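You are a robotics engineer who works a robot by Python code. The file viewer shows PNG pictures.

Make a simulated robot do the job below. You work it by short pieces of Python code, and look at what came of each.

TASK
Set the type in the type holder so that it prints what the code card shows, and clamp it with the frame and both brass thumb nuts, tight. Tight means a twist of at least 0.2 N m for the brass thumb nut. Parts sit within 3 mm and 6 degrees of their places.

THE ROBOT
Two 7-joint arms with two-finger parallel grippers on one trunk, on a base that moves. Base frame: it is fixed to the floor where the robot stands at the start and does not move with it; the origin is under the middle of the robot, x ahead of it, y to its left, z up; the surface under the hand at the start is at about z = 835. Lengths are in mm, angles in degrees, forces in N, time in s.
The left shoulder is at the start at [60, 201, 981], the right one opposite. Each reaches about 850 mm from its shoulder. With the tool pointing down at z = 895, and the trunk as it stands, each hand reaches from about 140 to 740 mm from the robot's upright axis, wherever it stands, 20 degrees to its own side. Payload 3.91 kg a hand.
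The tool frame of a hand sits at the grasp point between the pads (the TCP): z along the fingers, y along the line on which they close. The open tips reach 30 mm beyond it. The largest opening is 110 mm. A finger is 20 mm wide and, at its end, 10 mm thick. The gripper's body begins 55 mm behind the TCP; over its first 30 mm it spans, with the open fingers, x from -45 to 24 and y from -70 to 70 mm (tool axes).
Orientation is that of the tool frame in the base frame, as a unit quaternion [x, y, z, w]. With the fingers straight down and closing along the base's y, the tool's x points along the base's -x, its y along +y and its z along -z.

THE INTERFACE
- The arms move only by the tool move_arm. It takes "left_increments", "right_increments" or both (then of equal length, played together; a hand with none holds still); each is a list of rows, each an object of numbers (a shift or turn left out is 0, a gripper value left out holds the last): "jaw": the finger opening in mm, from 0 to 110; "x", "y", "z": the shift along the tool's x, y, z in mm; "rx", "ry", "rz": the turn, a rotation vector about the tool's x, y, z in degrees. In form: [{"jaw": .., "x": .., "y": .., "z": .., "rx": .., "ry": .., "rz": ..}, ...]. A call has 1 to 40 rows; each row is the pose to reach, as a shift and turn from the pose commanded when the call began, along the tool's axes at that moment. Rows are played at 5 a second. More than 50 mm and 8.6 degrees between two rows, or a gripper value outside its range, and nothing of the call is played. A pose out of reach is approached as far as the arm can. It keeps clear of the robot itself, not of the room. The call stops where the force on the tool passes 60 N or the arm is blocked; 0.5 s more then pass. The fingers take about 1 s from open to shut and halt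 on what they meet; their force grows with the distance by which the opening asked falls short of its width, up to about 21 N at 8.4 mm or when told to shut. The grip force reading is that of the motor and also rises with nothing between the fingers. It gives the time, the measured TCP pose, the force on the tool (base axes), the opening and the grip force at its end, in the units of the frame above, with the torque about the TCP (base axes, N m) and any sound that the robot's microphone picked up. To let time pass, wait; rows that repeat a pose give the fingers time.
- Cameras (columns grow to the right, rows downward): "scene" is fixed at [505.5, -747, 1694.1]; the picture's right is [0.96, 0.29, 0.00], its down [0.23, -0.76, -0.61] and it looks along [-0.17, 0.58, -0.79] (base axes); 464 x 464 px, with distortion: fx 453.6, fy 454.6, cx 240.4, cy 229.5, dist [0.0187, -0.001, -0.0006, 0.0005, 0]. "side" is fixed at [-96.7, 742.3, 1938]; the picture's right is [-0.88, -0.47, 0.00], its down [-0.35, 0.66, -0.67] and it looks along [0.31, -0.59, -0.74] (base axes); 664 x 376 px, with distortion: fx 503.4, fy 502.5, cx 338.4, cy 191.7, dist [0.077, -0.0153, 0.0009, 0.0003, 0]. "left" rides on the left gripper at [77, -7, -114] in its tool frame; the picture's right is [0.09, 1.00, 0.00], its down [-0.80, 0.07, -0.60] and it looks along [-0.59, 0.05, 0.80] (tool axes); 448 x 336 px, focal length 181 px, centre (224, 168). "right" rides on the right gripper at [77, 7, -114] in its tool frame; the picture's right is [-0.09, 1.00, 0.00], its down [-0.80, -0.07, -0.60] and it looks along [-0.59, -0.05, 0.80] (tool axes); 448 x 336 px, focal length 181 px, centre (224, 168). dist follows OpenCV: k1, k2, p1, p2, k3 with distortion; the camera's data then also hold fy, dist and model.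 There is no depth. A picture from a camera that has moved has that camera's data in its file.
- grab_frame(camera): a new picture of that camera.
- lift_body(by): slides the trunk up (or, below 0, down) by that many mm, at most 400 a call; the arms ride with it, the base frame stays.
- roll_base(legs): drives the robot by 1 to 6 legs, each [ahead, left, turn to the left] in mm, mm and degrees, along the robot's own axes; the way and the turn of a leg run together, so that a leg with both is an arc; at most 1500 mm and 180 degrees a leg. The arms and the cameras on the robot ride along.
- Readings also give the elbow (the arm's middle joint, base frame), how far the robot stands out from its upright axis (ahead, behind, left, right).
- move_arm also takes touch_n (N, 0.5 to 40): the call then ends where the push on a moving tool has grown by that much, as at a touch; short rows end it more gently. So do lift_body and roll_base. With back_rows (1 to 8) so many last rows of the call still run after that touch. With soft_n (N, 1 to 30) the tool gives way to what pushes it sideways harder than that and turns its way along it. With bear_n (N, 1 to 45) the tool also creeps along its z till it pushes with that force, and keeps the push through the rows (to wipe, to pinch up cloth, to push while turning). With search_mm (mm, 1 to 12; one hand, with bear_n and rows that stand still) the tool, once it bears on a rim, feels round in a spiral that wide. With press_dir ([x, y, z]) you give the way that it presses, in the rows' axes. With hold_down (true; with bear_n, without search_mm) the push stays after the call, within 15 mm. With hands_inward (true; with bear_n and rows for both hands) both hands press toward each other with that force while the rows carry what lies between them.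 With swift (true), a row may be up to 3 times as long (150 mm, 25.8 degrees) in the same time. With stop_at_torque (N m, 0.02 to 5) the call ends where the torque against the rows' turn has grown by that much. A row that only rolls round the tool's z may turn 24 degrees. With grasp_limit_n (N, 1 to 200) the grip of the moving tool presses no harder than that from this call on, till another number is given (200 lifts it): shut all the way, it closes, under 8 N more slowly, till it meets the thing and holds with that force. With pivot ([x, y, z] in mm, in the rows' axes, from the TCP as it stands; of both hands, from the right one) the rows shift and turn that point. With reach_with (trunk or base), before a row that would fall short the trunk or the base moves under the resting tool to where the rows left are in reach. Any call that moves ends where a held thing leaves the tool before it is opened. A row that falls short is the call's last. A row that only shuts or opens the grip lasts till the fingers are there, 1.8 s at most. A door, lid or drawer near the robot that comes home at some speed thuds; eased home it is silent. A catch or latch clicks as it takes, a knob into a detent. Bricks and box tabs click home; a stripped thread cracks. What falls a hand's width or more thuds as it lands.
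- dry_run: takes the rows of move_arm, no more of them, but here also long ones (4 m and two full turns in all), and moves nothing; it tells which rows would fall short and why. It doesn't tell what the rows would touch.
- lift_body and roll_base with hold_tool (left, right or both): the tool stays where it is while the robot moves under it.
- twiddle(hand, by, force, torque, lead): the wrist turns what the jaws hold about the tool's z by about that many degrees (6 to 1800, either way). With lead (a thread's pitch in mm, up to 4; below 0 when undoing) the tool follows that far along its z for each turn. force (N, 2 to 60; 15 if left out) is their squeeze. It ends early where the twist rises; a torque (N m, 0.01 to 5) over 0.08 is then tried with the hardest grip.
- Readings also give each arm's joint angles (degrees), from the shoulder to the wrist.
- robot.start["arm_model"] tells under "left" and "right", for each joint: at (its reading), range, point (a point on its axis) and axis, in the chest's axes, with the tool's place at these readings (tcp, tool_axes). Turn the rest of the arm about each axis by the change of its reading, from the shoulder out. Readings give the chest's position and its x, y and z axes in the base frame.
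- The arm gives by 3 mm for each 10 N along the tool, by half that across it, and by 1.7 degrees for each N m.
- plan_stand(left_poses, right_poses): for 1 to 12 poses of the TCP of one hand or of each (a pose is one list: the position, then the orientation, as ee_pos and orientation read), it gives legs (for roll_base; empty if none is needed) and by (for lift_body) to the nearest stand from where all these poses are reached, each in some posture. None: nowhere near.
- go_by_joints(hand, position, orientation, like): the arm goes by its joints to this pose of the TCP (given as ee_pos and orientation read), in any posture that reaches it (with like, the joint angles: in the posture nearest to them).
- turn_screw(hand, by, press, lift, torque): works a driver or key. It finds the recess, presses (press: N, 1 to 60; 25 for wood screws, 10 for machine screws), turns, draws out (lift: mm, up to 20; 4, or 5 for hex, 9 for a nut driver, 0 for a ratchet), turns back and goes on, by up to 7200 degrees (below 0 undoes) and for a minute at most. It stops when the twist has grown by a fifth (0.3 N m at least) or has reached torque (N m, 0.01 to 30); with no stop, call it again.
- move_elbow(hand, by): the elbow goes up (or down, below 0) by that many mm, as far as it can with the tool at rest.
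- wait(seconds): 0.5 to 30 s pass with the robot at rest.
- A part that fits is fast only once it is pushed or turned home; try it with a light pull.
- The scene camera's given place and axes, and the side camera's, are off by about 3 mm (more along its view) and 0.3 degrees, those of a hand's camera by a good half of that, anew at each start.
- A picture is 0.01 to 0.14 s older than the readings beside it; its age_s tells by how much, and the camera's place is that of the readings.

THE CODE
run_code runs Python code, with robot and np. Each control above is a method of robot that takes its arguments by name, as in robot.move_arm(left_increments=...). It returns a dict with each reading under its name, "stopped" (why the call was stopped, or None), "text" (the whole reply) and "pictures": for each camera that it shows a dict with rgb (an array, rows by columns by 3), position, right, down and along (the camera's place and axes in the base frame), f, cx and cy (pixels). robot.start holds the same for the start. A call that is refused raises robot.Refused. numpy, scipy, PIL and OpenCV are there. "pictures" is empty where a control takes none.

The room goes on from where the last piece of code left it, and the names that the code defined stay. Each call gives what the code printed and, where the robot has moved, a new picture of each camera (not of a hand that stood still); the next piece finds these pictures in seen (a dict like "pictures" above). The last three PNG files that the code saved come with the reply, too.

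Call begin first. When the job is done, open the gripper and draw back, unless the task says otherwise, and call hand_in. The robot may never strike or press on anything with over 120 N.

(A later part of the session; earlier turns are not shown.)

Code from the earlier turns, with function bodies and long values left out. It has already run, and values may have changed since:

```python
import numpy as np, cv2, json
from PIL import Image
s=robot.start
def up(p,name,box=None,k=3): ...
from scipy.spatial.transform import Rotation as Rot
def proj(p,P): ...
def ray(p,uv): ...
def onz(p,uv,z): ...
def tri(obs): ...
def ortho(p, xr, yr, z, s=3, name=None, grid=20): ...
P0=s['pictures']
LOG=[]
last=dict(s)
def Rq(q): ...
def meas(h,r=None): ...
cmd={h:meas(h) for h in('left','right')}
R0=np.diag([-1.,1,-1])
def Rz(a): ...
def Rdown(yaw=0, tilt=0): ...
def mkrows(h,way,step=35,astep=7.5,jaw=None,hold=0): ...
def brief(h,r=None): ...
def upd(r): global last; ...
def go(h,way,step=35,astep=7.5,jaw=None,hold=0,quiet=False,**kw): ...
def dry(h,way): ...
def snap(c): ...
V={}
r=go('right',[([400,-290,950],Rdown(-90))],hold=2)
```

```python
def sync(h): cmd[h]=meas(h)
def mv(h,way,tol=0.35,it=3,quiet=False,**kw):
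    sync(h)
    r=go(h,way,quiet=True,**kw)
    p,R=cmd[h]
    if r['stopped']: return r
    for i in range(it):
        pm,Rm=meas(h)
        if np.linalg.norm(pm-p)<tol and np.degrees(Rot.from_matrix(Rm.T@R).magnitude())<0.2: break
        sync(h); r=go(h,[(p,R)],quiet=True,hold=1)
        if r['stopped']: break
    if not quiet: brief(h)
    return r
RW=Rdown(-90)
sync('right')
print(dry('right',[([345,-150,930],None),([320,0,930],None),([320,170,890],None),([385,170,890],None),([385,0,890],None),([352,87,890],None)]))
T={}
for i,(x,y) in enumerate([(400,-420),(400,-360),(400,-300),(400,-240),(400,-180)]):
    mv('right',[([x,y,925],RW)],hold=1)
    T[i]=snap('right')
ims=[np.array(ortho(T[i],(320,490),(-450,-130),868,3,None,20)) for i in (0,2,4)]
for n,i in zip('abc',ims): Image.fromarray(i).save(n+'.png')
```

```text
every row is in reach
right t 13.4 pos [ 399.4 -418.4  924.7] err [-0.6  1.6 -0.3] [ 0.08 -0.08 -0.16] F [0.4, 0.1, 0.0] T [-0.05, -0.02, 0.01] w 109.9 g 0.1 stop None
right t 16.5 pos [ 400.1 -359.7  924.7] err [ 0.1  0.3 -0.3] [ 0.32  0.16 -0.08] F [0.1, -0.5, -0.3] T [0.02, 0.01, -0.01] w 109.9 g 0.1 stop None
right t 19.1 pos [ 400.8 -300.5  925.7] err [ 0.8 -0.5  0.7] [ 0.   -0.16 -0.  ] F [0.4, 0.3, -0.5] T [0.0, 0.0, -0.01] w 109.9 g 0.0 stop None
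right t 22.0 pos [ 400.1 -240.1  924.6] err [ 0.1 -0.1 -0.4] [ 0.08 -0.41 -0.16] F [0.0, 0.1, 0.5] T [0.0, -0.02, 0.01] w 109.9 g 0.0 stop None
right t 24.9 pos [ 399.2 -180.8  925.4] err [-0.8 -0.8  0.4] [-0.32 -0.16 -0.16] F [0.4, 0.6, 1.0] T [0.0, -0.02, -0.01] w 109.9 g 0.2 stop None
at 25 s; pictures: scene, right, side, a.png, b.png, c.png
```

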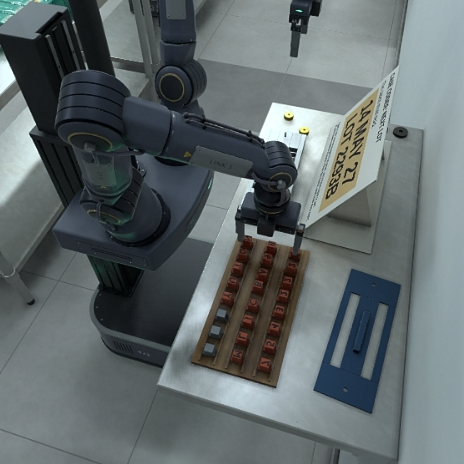

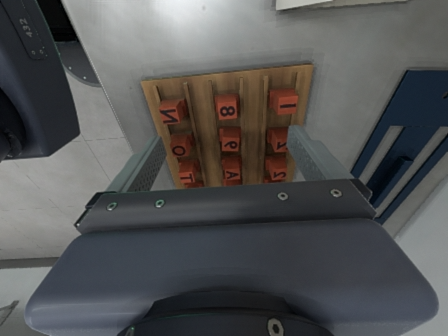

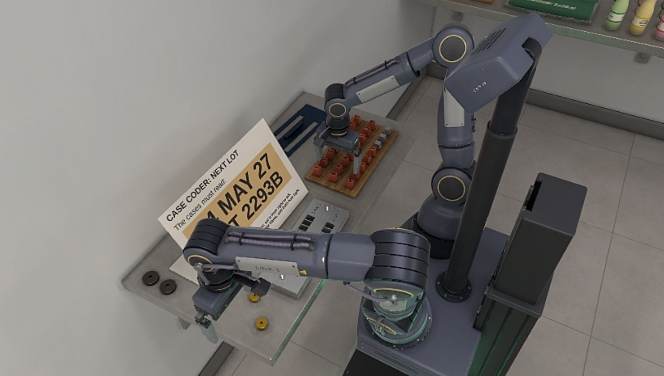

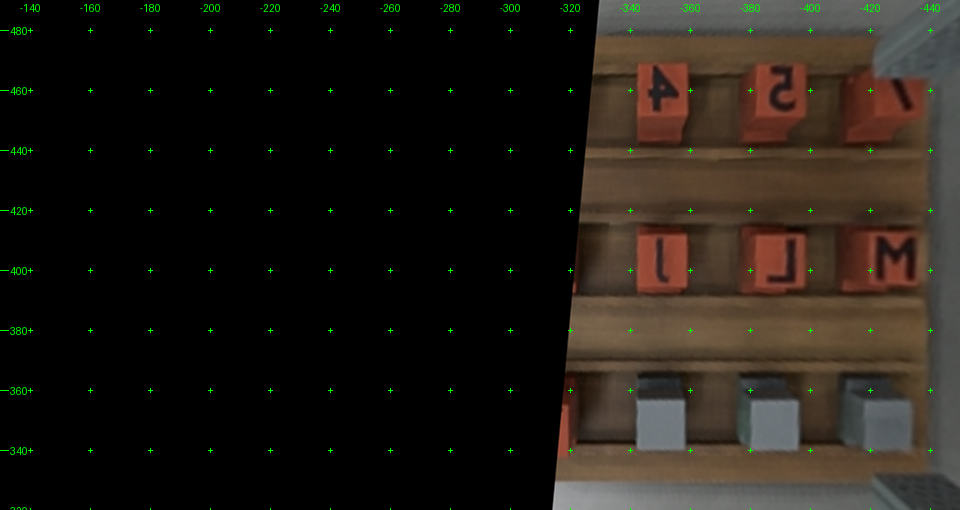

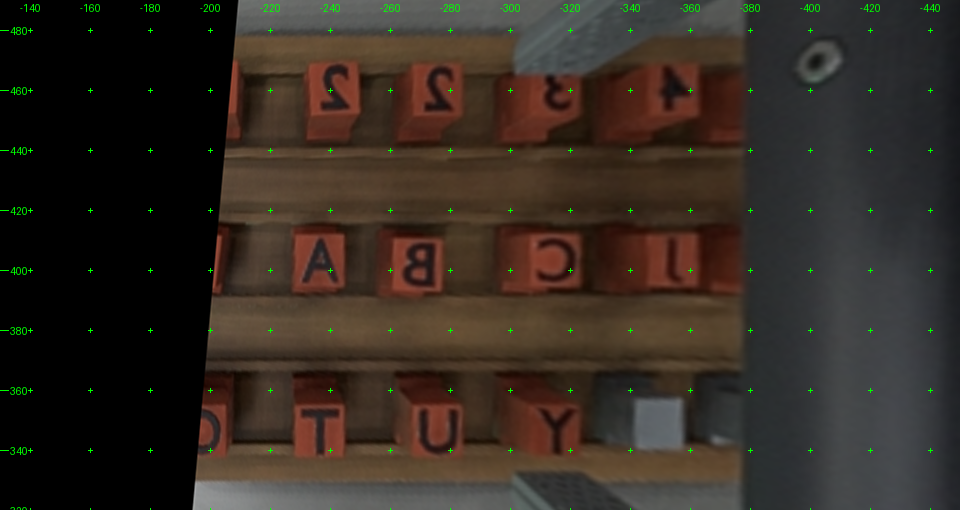

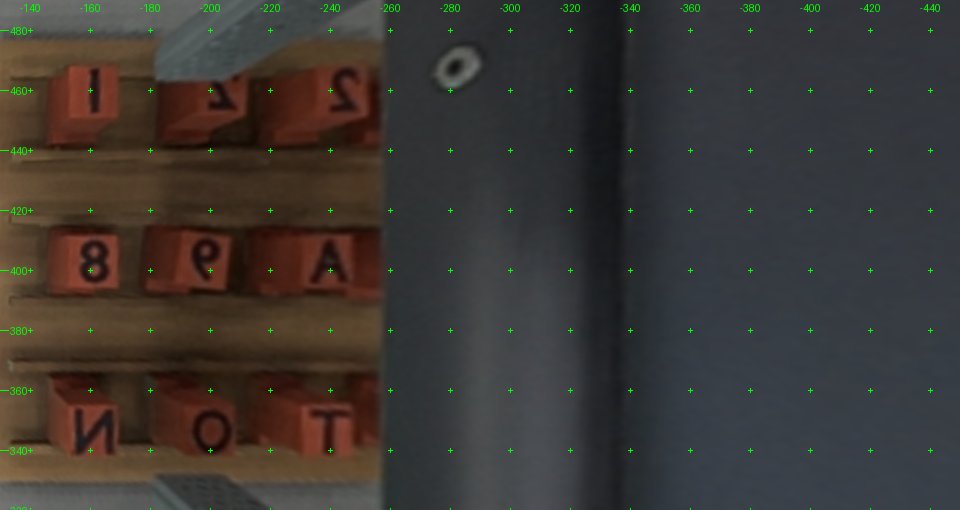

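```python
def gray(p): return cv2.cvtColor(p['rgb'],cv2.COLOR_RGB2GRAY).astype(np.float32)
ref=snap('right')
def shift_mm(ref,p,z=860,xr=(335,470),yr=(-180,-130)):
    q=dict(ref); q['rgb']=p['rgb']
    a=np.array(ortho(ref,xr,yr,z,3,None,0).convert('L'),np.float32); b=np.array(ortho(q,xr,yr,z,3,None,0).convert('L'),np.float32)
    W=np.eye(2,3,dtype=np.float32)
    cc,W=cv2.findTransformECC(a,b,W,cv2.MOTION_TRANSLATION,(3,100,1e-6),None,3)
    return np.round([W[1,2]/3,W[0,2]/3],2)
print(meas('right')[0],ref['position'])
for d in [(0,0),(0,0),(0,0),(0,1),(0,1),(0,-2),(1,0),(1,0),(-2,0),(0,0.5),(0,-0.5),(0,0)]:
    r=upd(robot.move_arm(right_increments=[dict(x=d[0],y=d[1],z=0)]*2))
    p=snap('right')
    print(d,r['right_ee_pos'],r['right_orientation'],p['position'],shift_mm(ref,p),r['time_s'])
```

```text
[ 399.2 -180.8  925.4] [ 404.8 -101.5 1038.8]
(0, 0) [399.5, -180.7, 925.3] [0.708, 0.706, -0.001, 0.003] [ 405.1 -101.4 1038.7] [0.26 0.14] 25.4
(0, 0) [399.5, -180.6, 925.3] [0.708, 0.706, -0.001, 0.003] [ 405.1 -101.4 1038.7] [0.24 0.18] 25.9
(0, 0) [399.5, -180.6, 925.3] [0.708, 0.706, -0.001, 0.003] [ 405.1 -101.4 1038.7] [0.22 0.17] 26.4
(0, 1) [401.1, -181.6, 926.1] [0.708, 0.706, -0.001, 0.003] [ 406.5 -104.4 1040.6] [ 1.72 -0.69] 26.9
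(0, 1) [401.4, -180.6, 925.5] [0.708, 0.706, -0.001, 0.003] [ 408.2 -102.5 1042. ] [ 2.63 -0.53] 27.5
(0, -2) [400.8, -183.1, 924.8] [0.708, 0.706, -0.001, 0.003] [ 405.6 -102.5 1040.9] [ 0.17 -0.78] 28.0
(1, 0) [399.6, -179.6, 926.0] [0.708, 0.706, -0.001, 0.003] [ 405.4 -102.  1041.2] [0.32 0.01] 28.5
(1, 0) [400.0, -180.1, 926.0] [0.708, 0.706, -0.001, 0.003] [ 406.6 -101.4 1040.9] [1.12 1.29] 29.0
(-2, 0) [400.4, -181.4, 926.1] [0.708, 0.706, -0.001, 0.003] [ 405.  -103.3 1040.5] [ 0.55 -0.67] 29.5
(0, 0.5) [400.5, -182.1, 925.5] [0.708, 0.706, -0.001, 0.003] [ 407.2 -103.9 1039.9] [ 1.1  -1.37] 30.0
(0, -0.5) [400.5, -182.1, 925.5] [0.708, 0.706, -0.001, 0.003] [ 407.2 -103.9 1039.9] [ 1.18 -1.42] 30.5
(0, 0) [400.5, -182.1, 925.5] [0.708, 0.706, -0.001, 0.003] [ 407.1 -103.9 1039.9] [ 1.15 -1.42] 31.0
at 31 s; pictures: scene, side
```

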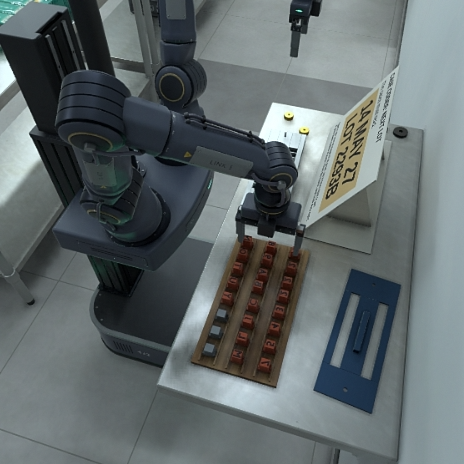

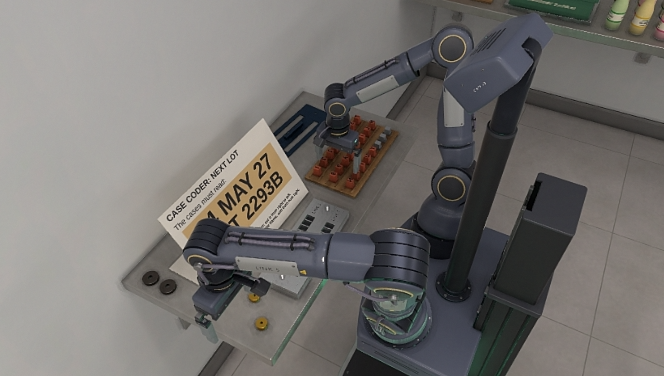

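```python
sync('right')
H={}
def shot(h):
    p=snap(h); p['ee']=meas(h); p['cmd']=cmd[h]; p['w']=last[h+'_gripper_width']; return p
go('right',[([400,-180,945],RW),([352,-60,945],RW)],hold=1)
H[0]=shot('right')
for i,y in enumerate([-20,30,80,130,170]):
    go('right',[([352,y,925],RW)],hold=1)
    print(last['right_joint angles'],last['right_elbow'],last['chest position'])
    H[i+1]=shot('right')
up(H[1],'a.png',(0,0,448,220),3);up(H[3],'b.png',(0,0,448,220),3);up(H[5],'c.png',(0,0,448,220),3)
```

```text
right t 32.6 pos [350.8 -58.7 946.3] err [-1.2  1.3  1.3] [ 0.24  0.08 -0.  ] F [0.0, 0.3, 0.2] T [-0.01, 0.01, 0.0] w 109.9 g 0.0 stop None
right t 33.7 pos [352.3 -18.6 925.8] err [0.3 1.4 0.8] [ 0.24  0.08 -0.  ] F [-0.5, 0.4, -0.6] T [0.0, 0.0, 0.02] w 109.9 g 0.0 stop None
[-22.3, 27.3, 18.9, 109.7, -27.2, 60.7, 147.1] [203.6, -251.3, 1282.2] [1.6, 1.0, 981.0]
right t 34.7 pos [352.1  32.5 925.4] err [0.1 2.5 0.4] [ 0.24  0.08 -0.  ] F [0.5, 0.4, 0.1] T [-0.01, 0.01, -0.01] w 109.9 g 0.1 stop None
[-28.6, 33.4, 18.9, 103.7, -27.2, 62.3, 152.6] [225.4, -214.1, 1276.2] [1.6, 1.1, 981.0]
right t 35.6 pos [350.7  82.4 925.7] err [-1.3  2.4  0.7] [ 0.24  0.08 -0.  ] F [-0.3, 0.0, 0.0] T [-0.01, -0.02, 0.01] w 109.9 g 0.1 stop None
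[-34.4, 39.5, 18.6, 96.8, -27.0, 64.1, 156.7] [237.1, -177.2, 1268.5] [1.6, 1.2, 981.0]
right t 36.6 pos [350.6 132.5 927.5] err [-1.4  2.5  2.5] [ 0.24  0.08 -0.  ] F [-0.2, -0.1, 0.4] T [0.02, 0.01, 0.02] w 109.9 g 0.0 stop None
[-38.5, 46.0, 19.5, 88.7, -27.7, 66.8, 159.9] [250.1, -138.9, 1256.2] [2.0, 1.2, 981.1]
right t 37.4 pos [351.5 171.8 925.9] err [-0.5  1.8  0.9] [ 0.24  0.08 -0.  ] F [-1.1, 0.7, 0.4] T [0.0, -0.01, 0.02] w 109.9 g 0.1 stop None
[-42.4, 51.2, 19.0, 81.2, -27.2, 69.3, 161.1] [252.4, -107.1, 1238.7] [2.0, 1.3, 981.1]
at 37 s; pictures: scene, right, side, a.png, b.png, c.png
```

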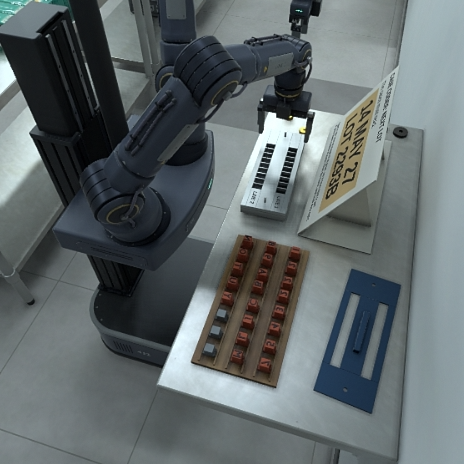

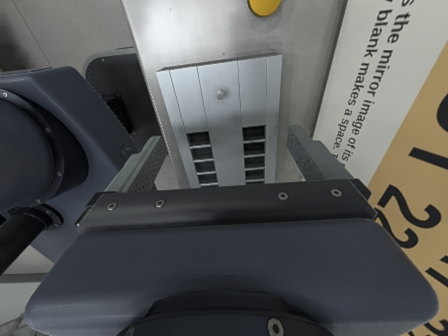

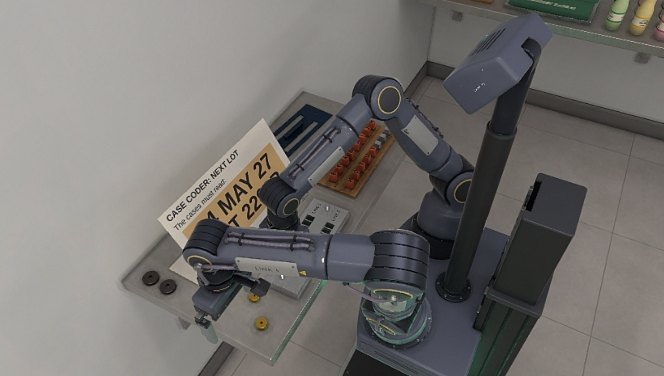

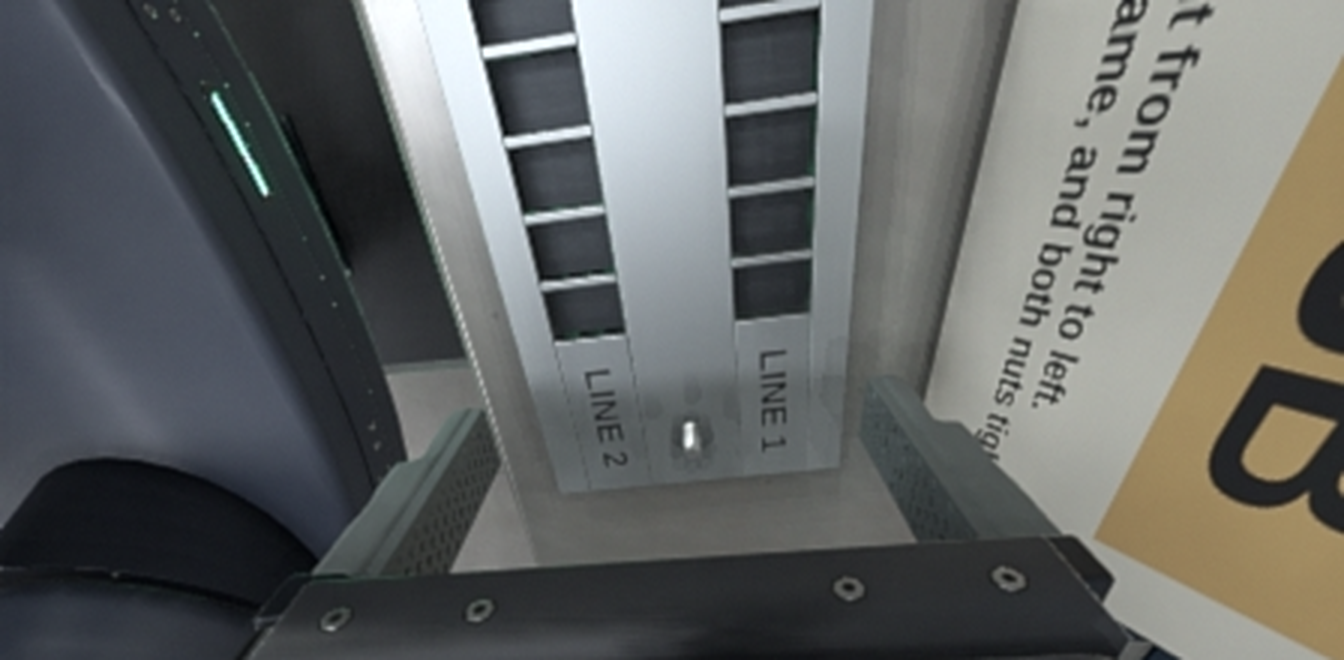

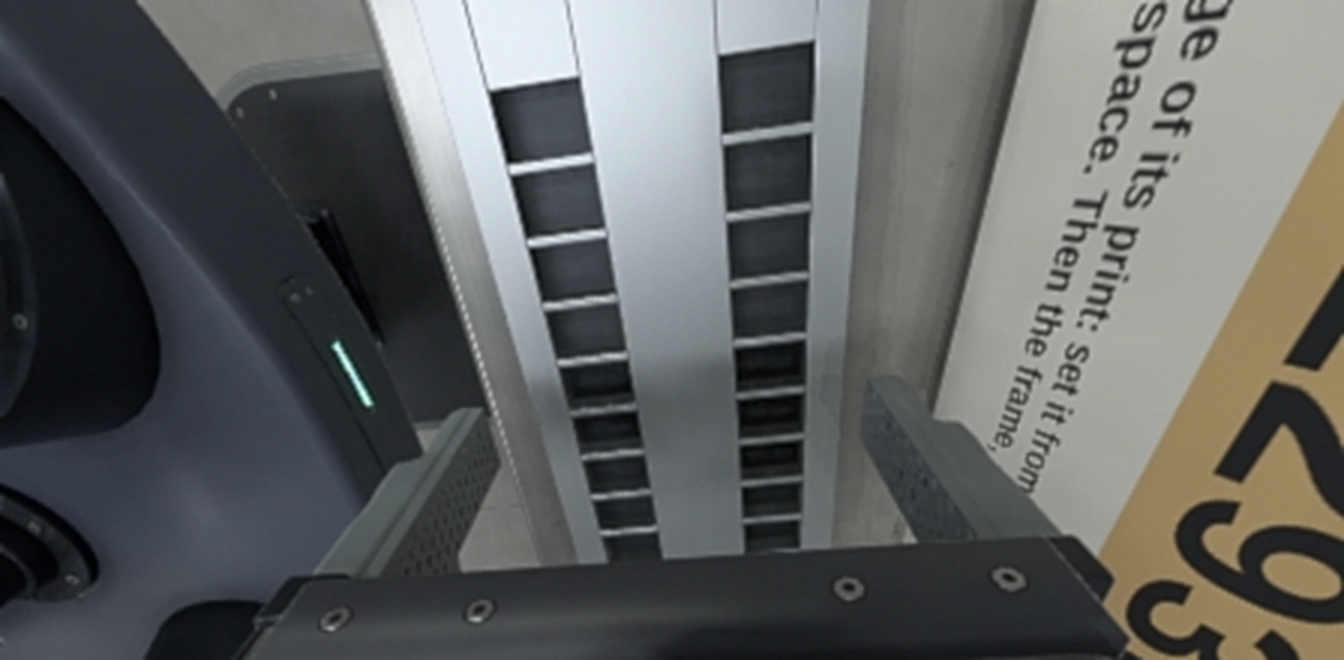

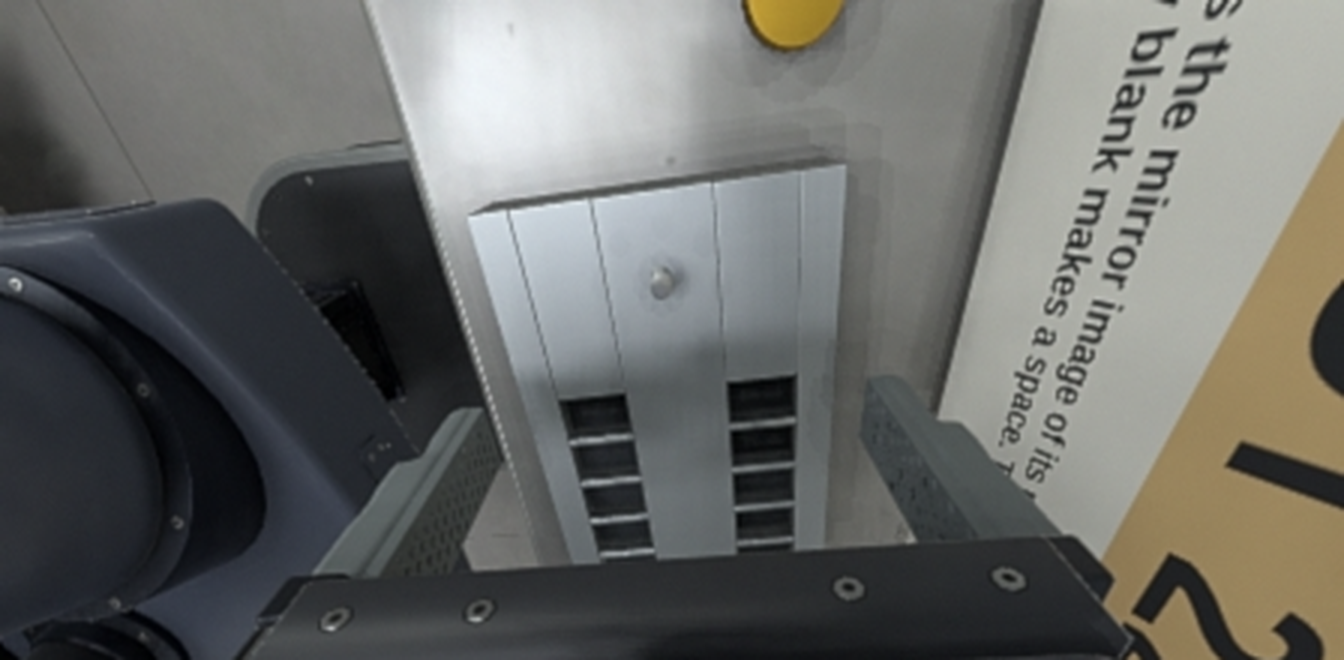

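```python
go('left',[([280,450,1050],Rdown(0))],hold=0)
k=6
for (x,y,z,yaw) in [(352,110,925,-60),(370,100,925,-30),(380,87,925,0),(370,70,925,30),(360,70,925,60),(352,70,925,90),(352,120,925,90),(352,20,925,90),(352,60,985,90),(380,87,985,0),(352,110,985,-90),(352,60,915,-90)]:
    go('right',[([x,y,z],Rdown(yaw))],hold=2)
    H[k]=shot('right');k+=1
ortho(H[3],(290,420),(-70,245),860,4,'a.png')
ortho(H[8],(290,420),(-70,245),860,4,'b.png')
ortho(H[11],(290,420),(-70,245),860,4,'c.png')
```

```text
left t 39.0 pos [ 278.   450.1 1052.6] err [-2.   0.1  2.6] [0.   0.11 0.  ] F [-0.1, 0.1, 0.3] T [-0.02, -0.02, -0.03] w 110.0 g 0.1 stop None
right t 40.3 pos [351.4 110.5 925.2] err [-0.6  0.5  0.2] [0.11 0.2  0.1 ] F [0.0, -0.8, 0.3] T [0.01, -0.02, -0.02] w 109.9 g 0.1 stop None
right t 41.8 pos [368.6 100.3 926.2] err [-1.4  0.3  1.2] [0.03 0.11 0.09] F [-0.3, -0.3, 0.5] T [0.0, -0.01, 0.0] w 109.9 g 0.0 stop None
right t 43.3 pos [379.4  87.9 924.7] err [-0.6  0.9 -0.3] [ 0.23  0.23 -0.11] F [-0.3, 0.0, -0.7] T [-0.01, 0.01, 0.01] w 109.9 g 0.0 stop None
right t 44.6 pos [368.6  70.6 926.5] err [-1.4  0.6  1.5] [0.22 0.06 0.02] F [-0.2, 0.1, -0.5] T [-0.01, 0.01, 0.03] w 109.9 g 0.1 stop None
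right t 46.2 pos [358.4  70.5 926.2] err [-1.6  0.5  1.2] [0.28 0.43 0.  ] F [1.1, 0.7, 0.5] T [-0.04, 0.01, 0.0] w 109.9 g 0.1 stop None
right t 47.5 pos [351.8  70.7 927.1] err [-0.2  0.7  2.1] [ 0.16  0.32 -0.16] F [0.1, 0.6, -0.2] T [0.03, 0.01, 0.0] w 109.9 g 0.1 stop None
right t 49.2 pos [351.1 119.7 926.4] err [-0.9 -0.3  1.4] [ 0.24  0.08 -0.32] F [-0.2, -0.4, -0.2] T [0.02, -0.01, -0.03] w 109.9 g 0.1 stop None
right t 50.4 pos [351.5  19.3 924.2] err [-0.5 -0.7 -0.8] [ 0.32 -0.   -0.16] F [0.4, -0.2, 0.2] T [-0.03, -0.01, -0.01] w 109.9 g 0.2 stop None
right t 51.6 pos [351.8  59.3 985.5] err [-0.2 -0.7  0.5] [ 0.16  0.16 -0.32] F [0.6, 0.8, -0.4] T [0.01, 0.04, 0.01] w 109.9 g 0.1 stop None
right t 54.4 pos [380.1  85.9 984.8] err [ 0.1 -1.1 -0.2] [ 0.23  0.   -0.11] F [-0.2, -0.1, -0.2] T [0.03, 0.01, 0.0] w 109.9 g 0.1 stop None
right t 57.3 pos [350.5 110.1 986.9] err [-1.5  0.1  1.9] [ 0.16  0.16 -0.24] F [1.9, 0.7, -0.4] T [0.01, -0.01, 0.04] w 109.9 g 0.1 stop None
right t 58.4 pos [350.6  58.3 915.7] err [-1.4 -1.7  0.7] [ 0.16  0.16 -0.16] F [0.3, -0.1, 0.2] T [-0.01, -0.03, 0.03] w 109.9 g 0.0 stop None
at 58 s; pictures: scene, right, left, side, a.png, b.png, c.png
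```

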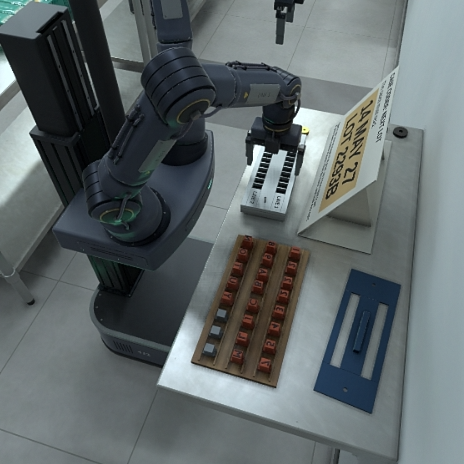

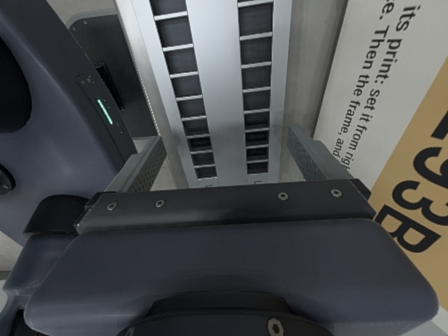

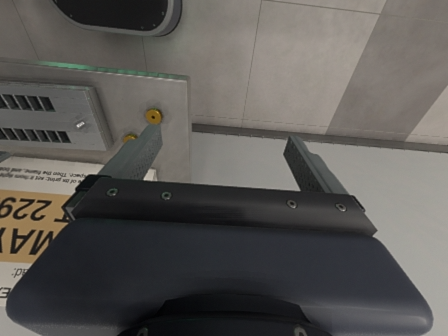

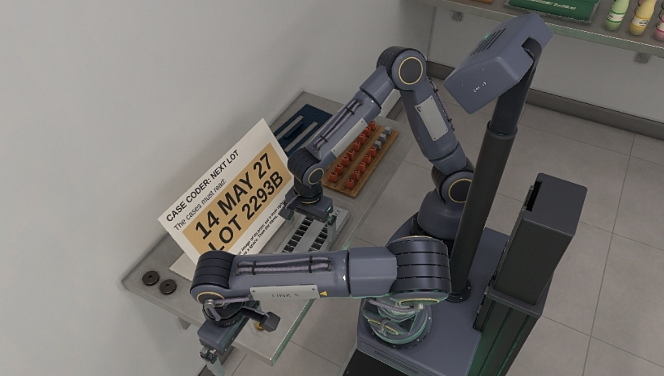

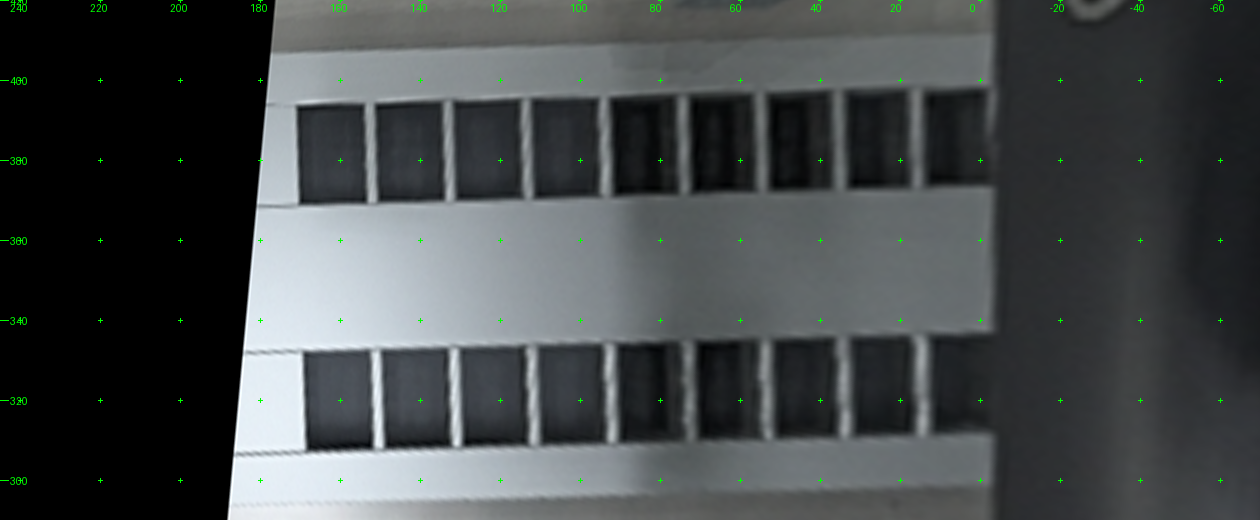

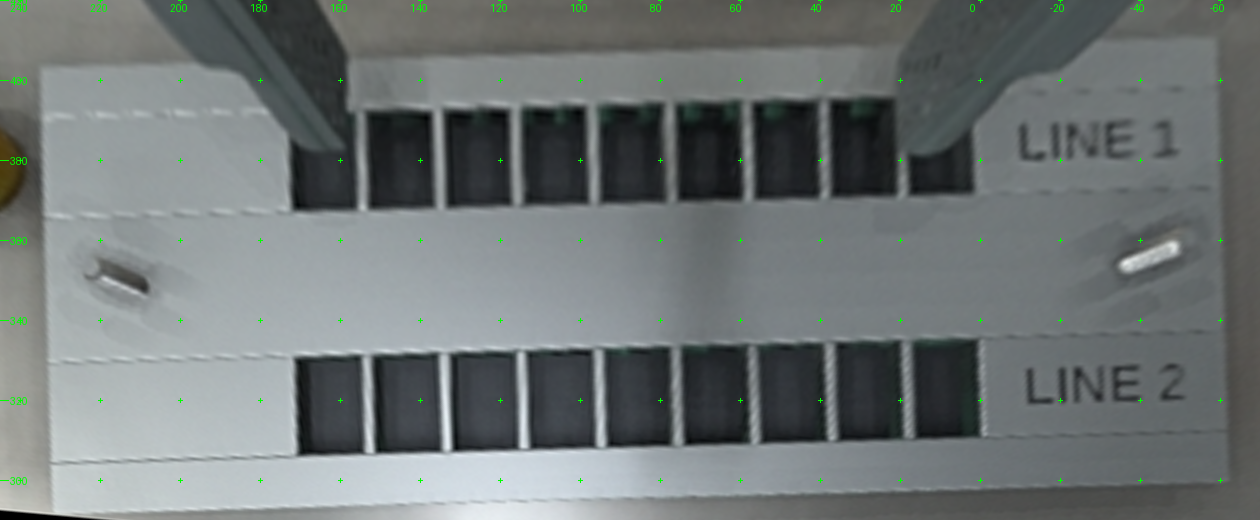

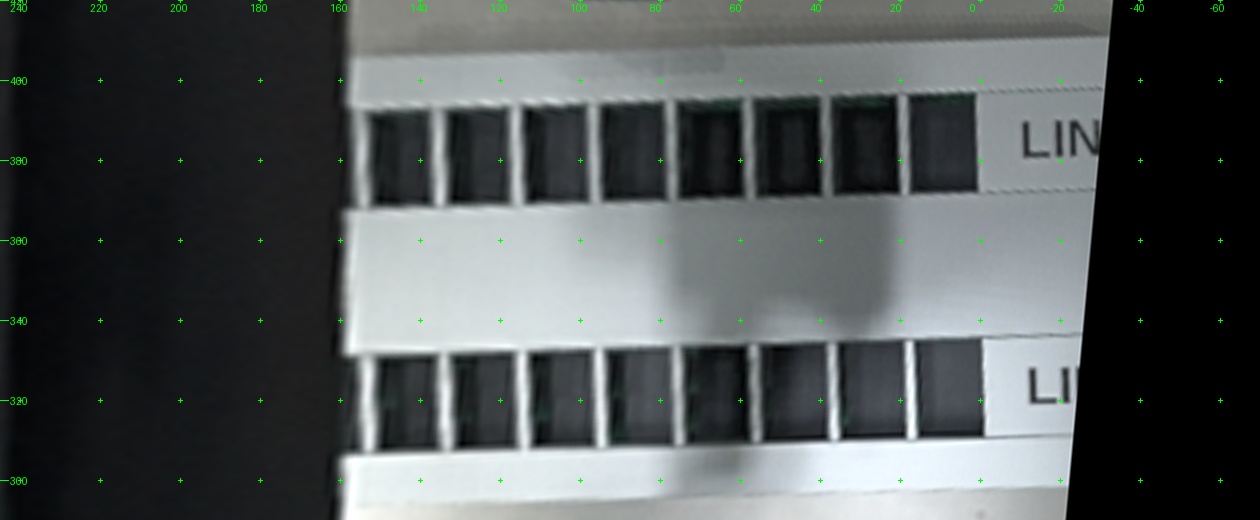

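```python
from scipy.optimize import least_squares
from scipy.ndimage import map_coordinates, gaussian_filter, gaussian_filter1d
import pickle
def camR(p): return np.stack([p['right'],p['down'],p['along']],1)
def mkcam(p,pos,R):
    q=dict(p); q['position']=np.array(pos);q['right']=R[:,0];q['down']=R[:,1];q['along']=R[:,2]; return q
# nominal mount from the given data
ms=[];mr=[]
for p in H.values():
    e,Re=p['ee']; ms.append(Re.T@(p['position']-e)); mr.append(Rot.from_matrix(Re.T@camR(p)).as_rotvec())
print(np.mean(ms,0),np.std(ms,0),np.degrees(np.mean(mr,0)),np.degrees(np.std(mr,0)))
M0=(np.mean(ms,0),Rot.from_rotvec(np.mean(mr,0)).as_matrix())
def gmask(w,hand='right'):
    m=np.ones((336,448),np.uint8)
    cv2.fillPoly(m,[np.array([[0,196],[448,170],[448,336],[0,336]])],0)
    c=mkcam({'f':180.8,'cx':224.,'cy':168.},M0[0],M0[1])
    for sg in(-1,1):
        pts=[[x,sg*y,z] for x in(-13,13) for (y,z) in((w/2-3,33),(w/2+12,33),(w/2-3,-50),(w/2+24,-50),(w/2+22,-5))]
        cv2.fillConvexPoly(m,cv2.convexHull(proj(c,np.array(pts)).astype(np.int32)),0)
    m[:3]=0;m[:,:3]=0;m[:,-3:]=0
    return m
def samp(g,uv): return map_coordinates(g,[uv[...,1]-0.5,uv[...,0]-0.5],order=3,mode='nearest')
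def hW(hp,u,v,dz=0):
    c,s_=np.cos(np.radians(hp[3])),np.sin(np.radians(hp[3]))
    u=np.asarray(u,float);v=np.asarray(v,float)
    return np.stack([hp[0]+c*u-s_*v,hp[1]+s_*u+c*v,hp[2]+dz+0*u],-1)
def inmask(m,uv):
    u=np.round(uv[...,0]-.5).astype(int);v=np.round(uv[...,1]-.5).astype(int)
    ok=(u>=0)&(u<448)&(v>=0)&(v<336)
    return ok&(m[np.clip(v,0,335),np.clip(u,0,447)]>0)
def pocket_edges(cam,hp,dims,mask,rng=2.0,skip=()):
    D,pit,a,b=dims; g=gray(cam); out=[]
    t=np.arange(-rng,rng+.01,0.1)
    for row in(1,-1):
        for k in range(9):
            if (row,k) in skip: continue
            uc,vc=row*D/2,(k-4)*pit
            for ax,sg in((0,1),(0,-1),(1,1),(1,-1)):
                for off in(-0.25,0,0.25):
                    o=np.linspace(-.11,.11,5)+off
                    if ax==0: U=uc+sg*(a/2+t)[:,None]+0*o; Vv=vc+b*o+0*t[:,None]
                    else: Vv=vc+sg*(b/2+t)[:,None]+0*o; U=uc+a*o+0*t[:,None]
                    W=hW(hp,U,Vv)
                    if ((W-cam['position'])@cam['along']).min()<20: continue
                    uv=proj(cam,W)
                    if not inmask(mask,uv).all(): continue
                    pr=samp(g,uv).mean(1); d=gaussian_filter1d(pr,2,order=1,mode='nearest'); i=np.argmax(d)
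                    if i<2 or i>len(t)-3 or d[i]<1.2: continue
                    di=0.5*(d[i-1]-d[i+1])/(d[i-1]-2*d[i]+d[i+1]); 
                    px=uv[i,2]+di*(uv[i+1,2]-uv[i-1,2])/2
                    out.append((px[0],px[1],row,k,ax,sg))
    return np.array(out)
def backz(cam,uv,z):
    d=((uv[:,0]-cam['cx'])/cam['f'])[:,None]*cam['right']+((uv[:,1]-cam['cy'])/cam['f'])[:,None]*cam['down']+cam['along']
    return cam['position']+d*((z-cam['position'][2])/d[:,2])[:,None]
def edge_res(cam,hp,dims,E):
    D,pit,a,b=dims; W=backz(cam,E[:,:2],hp[2]); c,s_=np.cos(np.radians(hp[3])),np.sin(np.radians(hp[3]))
    dx=W[:,0]-hp[0];dy=W[:,1]-hp[1];u=c*dx+s_*dy;v=-s_*dx+c*dy
    return np.where(E[:,4]==0,u-(E[:,2]*D/2+E[:,5]*a/2),v-((E[:,3]-4)*pit+E[:,5]*b/2))
def fit_holder(cam,hp,dims,mask,skip=(),coarse=True):
    hp=np.array(hp,float)
    if coarse:
        g=gray(cam);D,pit,a,b=dims;best=None
        uu,vv=np.meshgrid(np.arange(-50,50,1.),np.arange(-95,95,1.))
        kk=np.round(vv/pit); ins=(abs(abs(uu)-D/2)<a/2)&(abs(vv-kk*pit)<b/2)&(abs(kk)<=4)
        g=g/ (gaussian_filter(g,12)+10)
        for du in np.arange(-5,5.1,1):
            for dv in np.arange(-6,6.1,1):
                uv=proj(cam,hW(hp,uu+du,vv+dv));ok=inmask(mask,uv)
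                val=map_coordinates(g,[uv[ok][:,1]-.5,uv[ok][:,0]-.5],order=1)
                sc=-np.corrcoef(val,ins[ok])[0,1]
                if best is None or sc>best[0]: best=(sc,du,dv)
        hp[:2]+=best[1:]
    for rng in(2,1.2):
        E=pocket_edges(cam,hp,dims,mask,rng,skip)
        r=least_squares(lambda x:edge_res(cam,[x[0],x[1],x[2],x[3]],dims,E),hp,loss='soft_l1',f_scale=.2); hp=r.x
    return hp,E,np.std(r.fun)
dims=[61,19.4,24,16.8]
mk=gmask(110)
EE={}
for i,p in H.items():
    hp,E,sd=fit_holder(p,[352,86,860,1.5],dims,mk); EE[i]=E
    print(i,np.round(hp,2),len(E),round(sd,2))
```

```text
[  77.62737561    7.03870965 -115.22832264] [1.2195921  1.08519158 0.72661014] [-27.55505652 -30.19500826  91.5265559 ] [0.07032337 0.09311458 0.05697565]
0 [353.31  86.6  862.34   1.74] 49 0.33
1 [352.45  86.07 861.19   1.63] 98 0.36
2 [353.23  84.74 859.92   1.58] 161 0.35
3 [353.02  83.83 861.25   1.44] 204 0.37
4 [352.02  82.73 860.75   1.4 ] 141 0.37
5 [352.09  81.87 860.56   1.29] 92 0.35
6 [353.51  84.99 860.38   1.52] 179 0.3
7 [353.31  84.27 860.26   1.58] 196 0.32
8 [351.42  86.26 859.14   1.49] 193 0.35
9 [353.25  87.08 860.29   1.58] 200 0.29
10 [351.46  87.07 861.85   1.65] 176 0.28
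11 [351.52  85.98 860.31   1.59] 185 0.33
12 [351.89  84.65 860.78   1.67] 181 0.35
13 [352.23  87.49 861.24   1.55] 123 0.32
14 [351.65  86.03 859.14   1.71] 216 0.33
15 [354.08  85.44 858.89   1.61] 216 0.32
16 [352.72  83.12 859.38   1.57] 216 0.33
17 [353.21  84.51 859.87   1.51] 193 0.38
at 58 s; pictures: none, as the robot has not moved
```

```python
ids=sorted(H)
def camof(p,e,Re,M): return mkcam(p,e+Re@M[0],Re@M[1])
def rv(w): return Rot.from_rotvec(np.radians(w)).as_matrix()
def unpack(x):
    hp=x[:4];dims=x[4:8];M=(M0[0]+x[8:11],rv(x[11:14])@M0[1]);return hp,dims,M,x[14:].reshape(-1,6)
def resid(x):
    hp,dims,M,dv=unpack(x);out=[x[8:11]/2,x[11:14]/0.3]
    for i,d in zip(ids,dv):
        p=H[i];e,Re=p['ee'];e=e+d[:3];Re=rv(d[3:])@Re
        out+= [edge_res(camof(p,e,Re,M),hp,dims,EE[i])/0.4,d[:3]/0.7,d[3:]/0.1]
    return np.concatenate(out)
x=np.r_[352,86,860,1.5,dims,np.zeros(6),np.zeros(6*len(ids))]
r=least_squares(resid,x,loss='soft_l1',f_scale=1.5);x=r.x
HP,DIMS,M,dv=unpack(x)
cov=np.linalg.inv(r.jac.T@r.jac);print(np.round(np.sqrt(np.diag(cov))[:14],2))
print(np.round(HP,2),np.round(DIMS,2),np.round(M[0],2),np.round(x[11:14],2))
for i,d in zip(ids,dv):
    p=H[i];e,Re=p['ee'];e2=e+d[:3];Re2=rv(d[3:])@Re
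    rr=edge_res(camof(p,e2,Re2,M),HP,DIMS,EE[i])
    E=EE[i]
    print(i,np.round(d,2),'vs cmd',np.round(e2-p['cmd'][0],1),round(rr.std(),2),[round(rr[(E[:,4]==a)&(E[:,5]==b)].mean(),2) for a in(0,1) for b in(1,-1)])
```

```text
[0.21 0.2  2.1  0.17 0.2  0.06 0.08 0.06 0.34 0.33 2.   0.05 0.05 0.17]
[353.06  83.82 864.43   1.51] [59.93 18.96 24.25 16.32] [  77.06    7.09 -115.23] [ 0.26 -0.13  0.12]
0 [ 0.15  0.26 -0.12  0.   -0.01 -0.01] vs cmd [-1.1  1.6  1.2] 0.13 [np.float64(0.11), np.float64(-0.1), np.float64(0.17), np.float64(-0.11)]
1 [-0.34  0.49  0.1   0.01  0.01 -0.  ] vs cmd [-0.   1.9  0.9] 0.14 [np.float64(0.12), np.float64(-0.11), np.float64(0.12), np.float64(-0.11)]
2 [-0.18 -0.12  0.54 -0.    0.01 -0.05] vs cmd [-0.1  2.4  0.9] 0.15 [np.float64(0.06), np.float64(-0.06), np.float64(0.06), np.float64(-0.05)]
3 [-0.57  0.55  0.45 -0.06  0.08 -0.04] vs cmd [-1.9  2.9  1.1] 0.15 [np.float64(0.03), np.float64(-0.03), np.float64(0.01), np.float64(-0.02)]
4 [-0.05 -0.54 -1.35 -0.06  0.03  0.  ] vs cmd [-1.5  2.   1.2] 0.15 [np.float64(0.02), np.float64(-0.02), np.float64(-0.05), np.float64(0.06)]
5 [-0.73 -0.88  0.22 -0.08  0.03  0.04] vs cmd [-1.2  0.9  1.1] 0.16 [np.float64(0.02), np.float64(-0.01), np.float64(-0.09), np.float64(0.13)]
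6 [-0.16 -0.32  0.66  0.06  0.07 -0.04] vs cmd [-0.8  0.2  0.9] 0.16 [np.float64(-0.12), np.float64(0.11), np.float64(-0.04), np.float64(0.05)]
7 [ 0.4   0.25 -0.22  0.09  0.04 -0.02] vs cmd [-1.   0.6  1. ] 0.14 [np.float64(-0.03), np.float64(0.02), np.float64(-0.06), np.float64(0.05)]
8 [-0.4   0.08  0.57  0.01  0.03  0.04] vs cmd [-1.   1.   0.3] 0.12 [np.float64(0.07), np.float64(-0.06), np.float64(0.06), np.float64(-0.06)]
9 [ 0.47  0.1  -0.66  0.04  0.   -0.  ] vs cmd [-0.9  0.7  0.8] 0.11 [np.float64(-0.0), np.float64(0.0), np.float64(0.02), np.float64(-0.01)]
10 [ 0.98  0.19 -0.21  0.03 -0.03 -0.01] vs cmd [-0.6  0.7  1. ] 0.14 [np.float64(-0.05), np.float64(0.06), np.float64(-0.03), np.float64(0.02)]
11 [-0.35 -0.09 -1.04  0.01  0.03  0.01] vs cmd [-0.5  0.6  1.1] 0.13 [np.float64(-0.0), np.float64(0.0), np.float64(0.04), np.float64(-0.03)]
12 [ 0.44 -0.26 -0.1  -0.   -0.01  0.05] vs cmd [-0.5 -0.6  1.3] 0.13 [np.float64(0.03), np.float64(-0.04), np.float64(0.07), np.float64(-0.08)]
13 [-0.1   0.54 -0.3   0.01  0.03 -0.05] vs cmd [-0.6 -0.2 -1.1] 0.14 [np.float64(-0.0), np.float64(0.0), np.float64(-0.03), np.float64(0.02)]
14 [-0.37 -0.6   0.2  -0.02 -0.    0.03] vs cmd [-0.6 -1.3  0.7] 0.23 [np.float64(-0.11), np.float64(0.11), np.float64(-0.1), np.float64(0.11)]
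15 [-0.68  0.17  0.74  0.06  0.02  0.02] vs cmd [-0.6 -0.9  0.5] 0.13 [np.float64(0.02), np.float64(-0.01), np.float64(0.02), np.float64(-0.02)]
16 [ 0.8  -0.13 -0.59  0.02  0.   -0.04] vs cmd [-0.7 -0.   1.3] 0.21 [np.float64(-0.09), np.float64(0.09), np.float64(-0.09), np.float64(0.08)]
17 [ 1.36  0.13  0.57 -0.    0.04  0.07] vs cmd [-0.  -1.6  1.3] 0.15 [np.float64(0.06), np.float64(-0.06), np.float64(0.04), np.float64(-0.03)]
at 58 s; pictures: none, as the robot has not moved
```

```python
go('right',[([353,60,905],RW)],jaw=0,hold=6)
r=go('right',[([353,60,889],RW)],step=1,touch_n=2)
print(r['text'])
r=upd(robot.wait(seconds=0.6)); print(r['right_ee_pos'],r['right_mean force'])
pt=shot('right')
up(pt,'a.png',(120,40,330,200),6)
r=upd(robot.move_arm(right_increments=[dict(z=-5),dict(z=-15),dict(z=-30)]));sync('right');brief('right')
```

```text
right t 59.9 pos [351.8  58.9 906.6] err [-1.2 -1.1  1.6] [-0.    0.16 -0.16] F [-0.4, 0.1, -0.2] T [-0.02, 0.01, 0.04] w 0.2 g 16.8 stop None
right t 62.9 pos [351.7  61.7 895.2] err [-1.3  1.7  6.2] [-0.    0.16 -0.16] F [0.1, -0.6, 1.0] T [0.02, 0.02, -0.01] w 0.2 g 15.8 stop stopped in row 13 (right hand): the force on the tool changed by as much as was asked; the commanded pose now lies on the row's line, as far along as the tool got
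time_s: 62.9
left_ee_pos: [277.7, 449.7, 1051.8]
left_orientation: [0.0, 1.0, 0.0, -0.001]
left_ft_force: [0.6, -0.5, 0.3]
left_wrist_torque: [0.04, -0.01, 0.03]
left_gripper_width: 110.0
left_grip_force: 0.1
left_joint angles: [1.3, -10.6, -25.4, 97.6, -22.6, 83.2, -25.7]
left_elbow: [-3.3, 312.6, 1292.3]
right_ee_pos: [351.7, 61.7, 895.2]
right_orientation: [0.708, 0.706, -0.001, -0.001]
right_ft_force: [0.1, -0.6, 1.0]
right_wrist_torque: [0.02, 0.02, -0.01]
right_gripper_width: 0.2
right_grip_force: 15.8
right_joint angles: [-30.8, 39.9, 18.4, 102.2, -29.8, 58.7, 156.9]
right_elbow: [245.2, -186.3, 1262.8]
right joints allow a turn about the tool's z of: [90.0, -360.0]
trunk travel left (down, up): [-426.0, 164.0]
robot x, y, heading: [-1.9, 1.1, 0.1]
stands out: [408.0, 287.0, 520.0, 296.0]
chest position: [1.8, 1.1, 981.3]
chest axes: [[1.0, 0.0, -0.0011], [0.0, 1.0, -0.001], [0.0011, 0.001, 1.0]]
stopped in row 13 (right hand): the force on the tool changed by as much as was asked; the commanded pose now lies on the row's line, as far along as the tool got
[351.7, 61.8, 895.2] [0.2, 0.42, 0.34]
right t 64.5 pos [352.7  60.4 925.7] err [0. 0. 0.] [0. 0. 0.] F [-0.1, -0.8, -0.6] T [0.0, 0.01, 0.04] w 0.2 g 16.7 stop None
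at 65 s; pictures: scene, right, side, a.png
```

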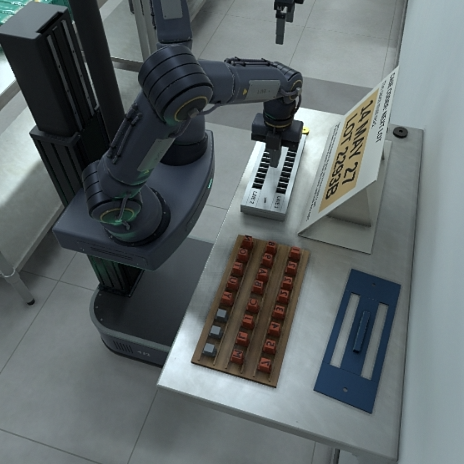

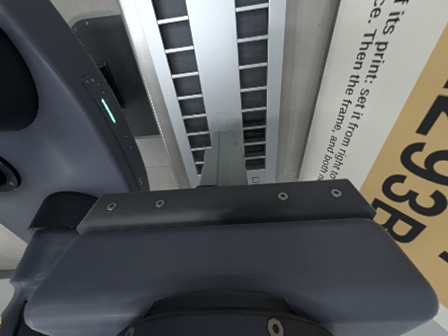

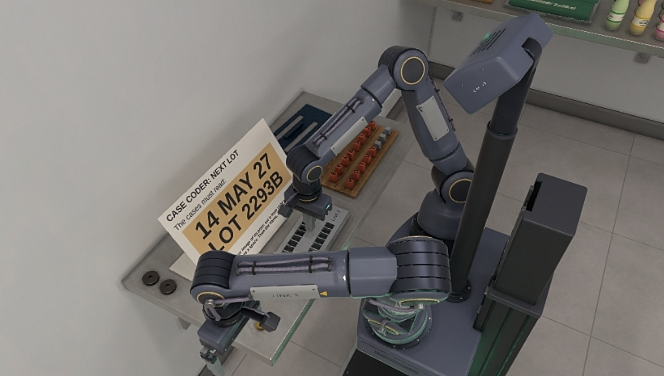

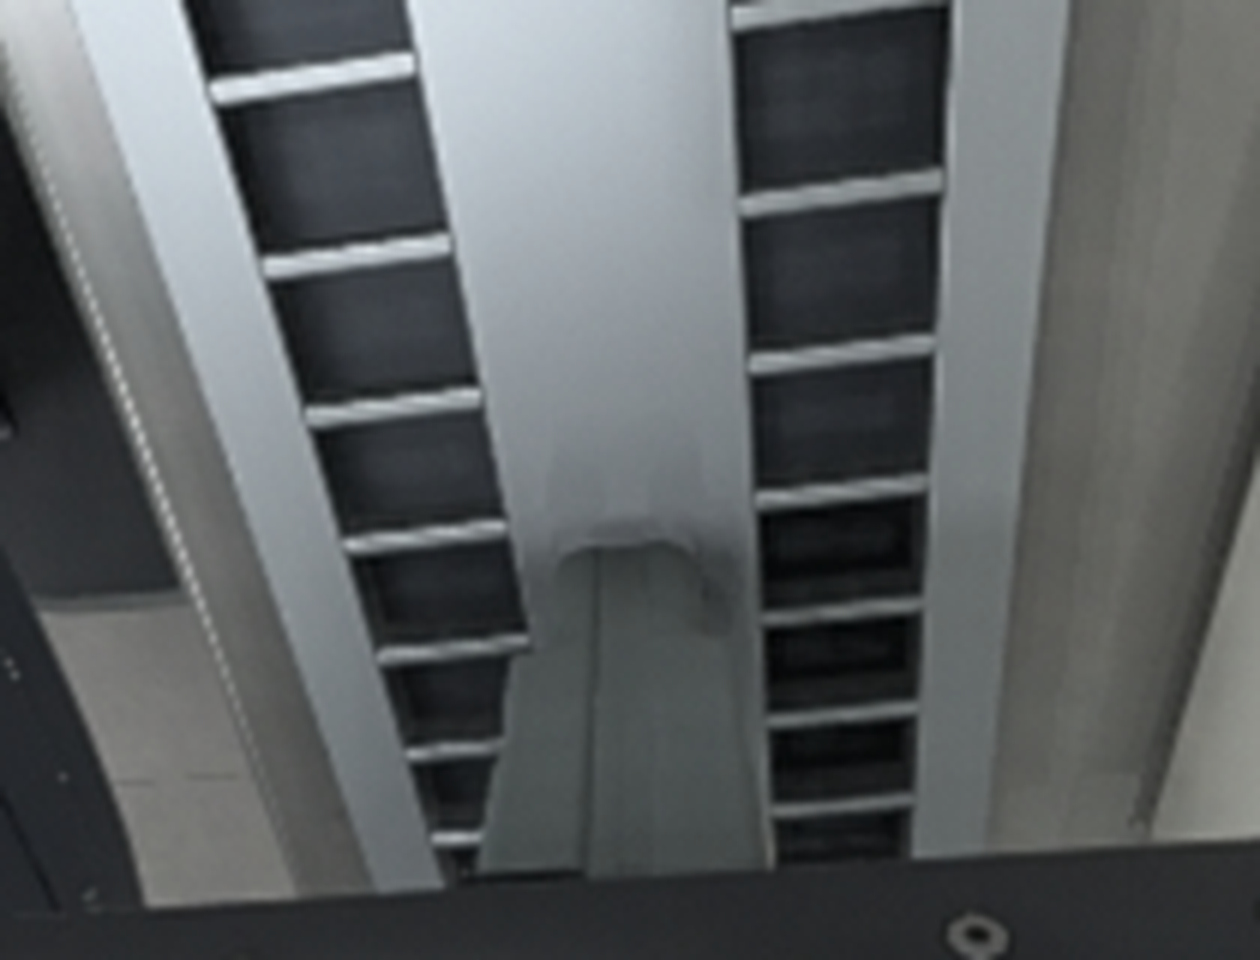

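```python
DIMS=np.array([60,19,24.3,16.3])
def loc_holder(p,hp0=None,skip=(),extra=None,coarse=False):
    # returns holder pose in the frame where the tool is at p['ee']
    e,Re=p['ee'];cam=camof(p,e,Re,M);m=gmask(p['w'])
    if extra is not None: m=m*extra
    return fit_holder(cam,HP if hp0 is None else hp0,DIMS,m,skip,coarse)
hp,E,sd=loc_holder(pt,coarse=True);print(hp-np.r_[pt['ee'][0],0],len(E),sd)
go('right',[([353,60,897],RW)],step=10,hold=2,touch_n=5)
for i in range(7):
    r=go('right',[(cmd['right'][0]-[0,0,.7],RW)],hold=4,quiet=True)
    p=shot('right');hp,E,sd=loc_holder(p,coarse=True)
    print(cmd['right'][0],r['right_ee_pos'],r['right_mean force'],np.round(hp-np.r_[p['ee'][0],0],2))
    if r['right_mean force'][2]>3: break
go('right',[([353,60,925],RW)],step=10)
```

```text
[  1.20718084  23.18366893 -30.97021104   1.50248996] 127 0.16433582277113326
right t 66.2 pos [351.5  59.8 897.2] err [-1.5 -0.2  0.2] [-0.    0.16 -0.16] F [-0.1, -0.7, 0.6] T [-0.02, 0.01, 0.0] w 0.2 g 17.2 stop None
[353.   60.  896.3] [352.1, 58.9, 897.0] [-0.14, 0.06, 0.09] [  0.59  24.01 -31.95   1.51]
[353.   60.  895.6] [352.4, 59.1, 896.6] [-0.08, 0.1, 0.26] [  0.19  23.71 -31.66   1.48]
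[353.   60.  894.9] [352.8, 60.3, 895.1] [-0.38, 0.01, 0.27] [ -0.09  24.05 -30.94   1.48]
[353.   60.  894.2] [352.7, 60.6, 894.8] [-0.4, -0.79, 1.54] [ -0.04  23.82 -30.65   1.52]
[353.   60.  893.5] [352.7, 60.6, 894.8] [0.07, -1.39, 1.59] [ -0.05  23.78 -30.64   1.52]
[353.   60.  892.8] [352.7, 60.6, 894.8] [-0.55, -2.64, 6.84] [ 3.000e-02  2.376e+01 -3.068e+01  1.510e+00]
right t 74.1 pos [351.9  60.3 925.9] err [-1.1  0.3  0.9] [ 0.16  0.16 -0.16] F [-0.3, -0.2, -0.3] T [-0.01, -0.02, -0.02] w 0.2 g 16.1 stop None
at 74 s; pictures: scene, side
```

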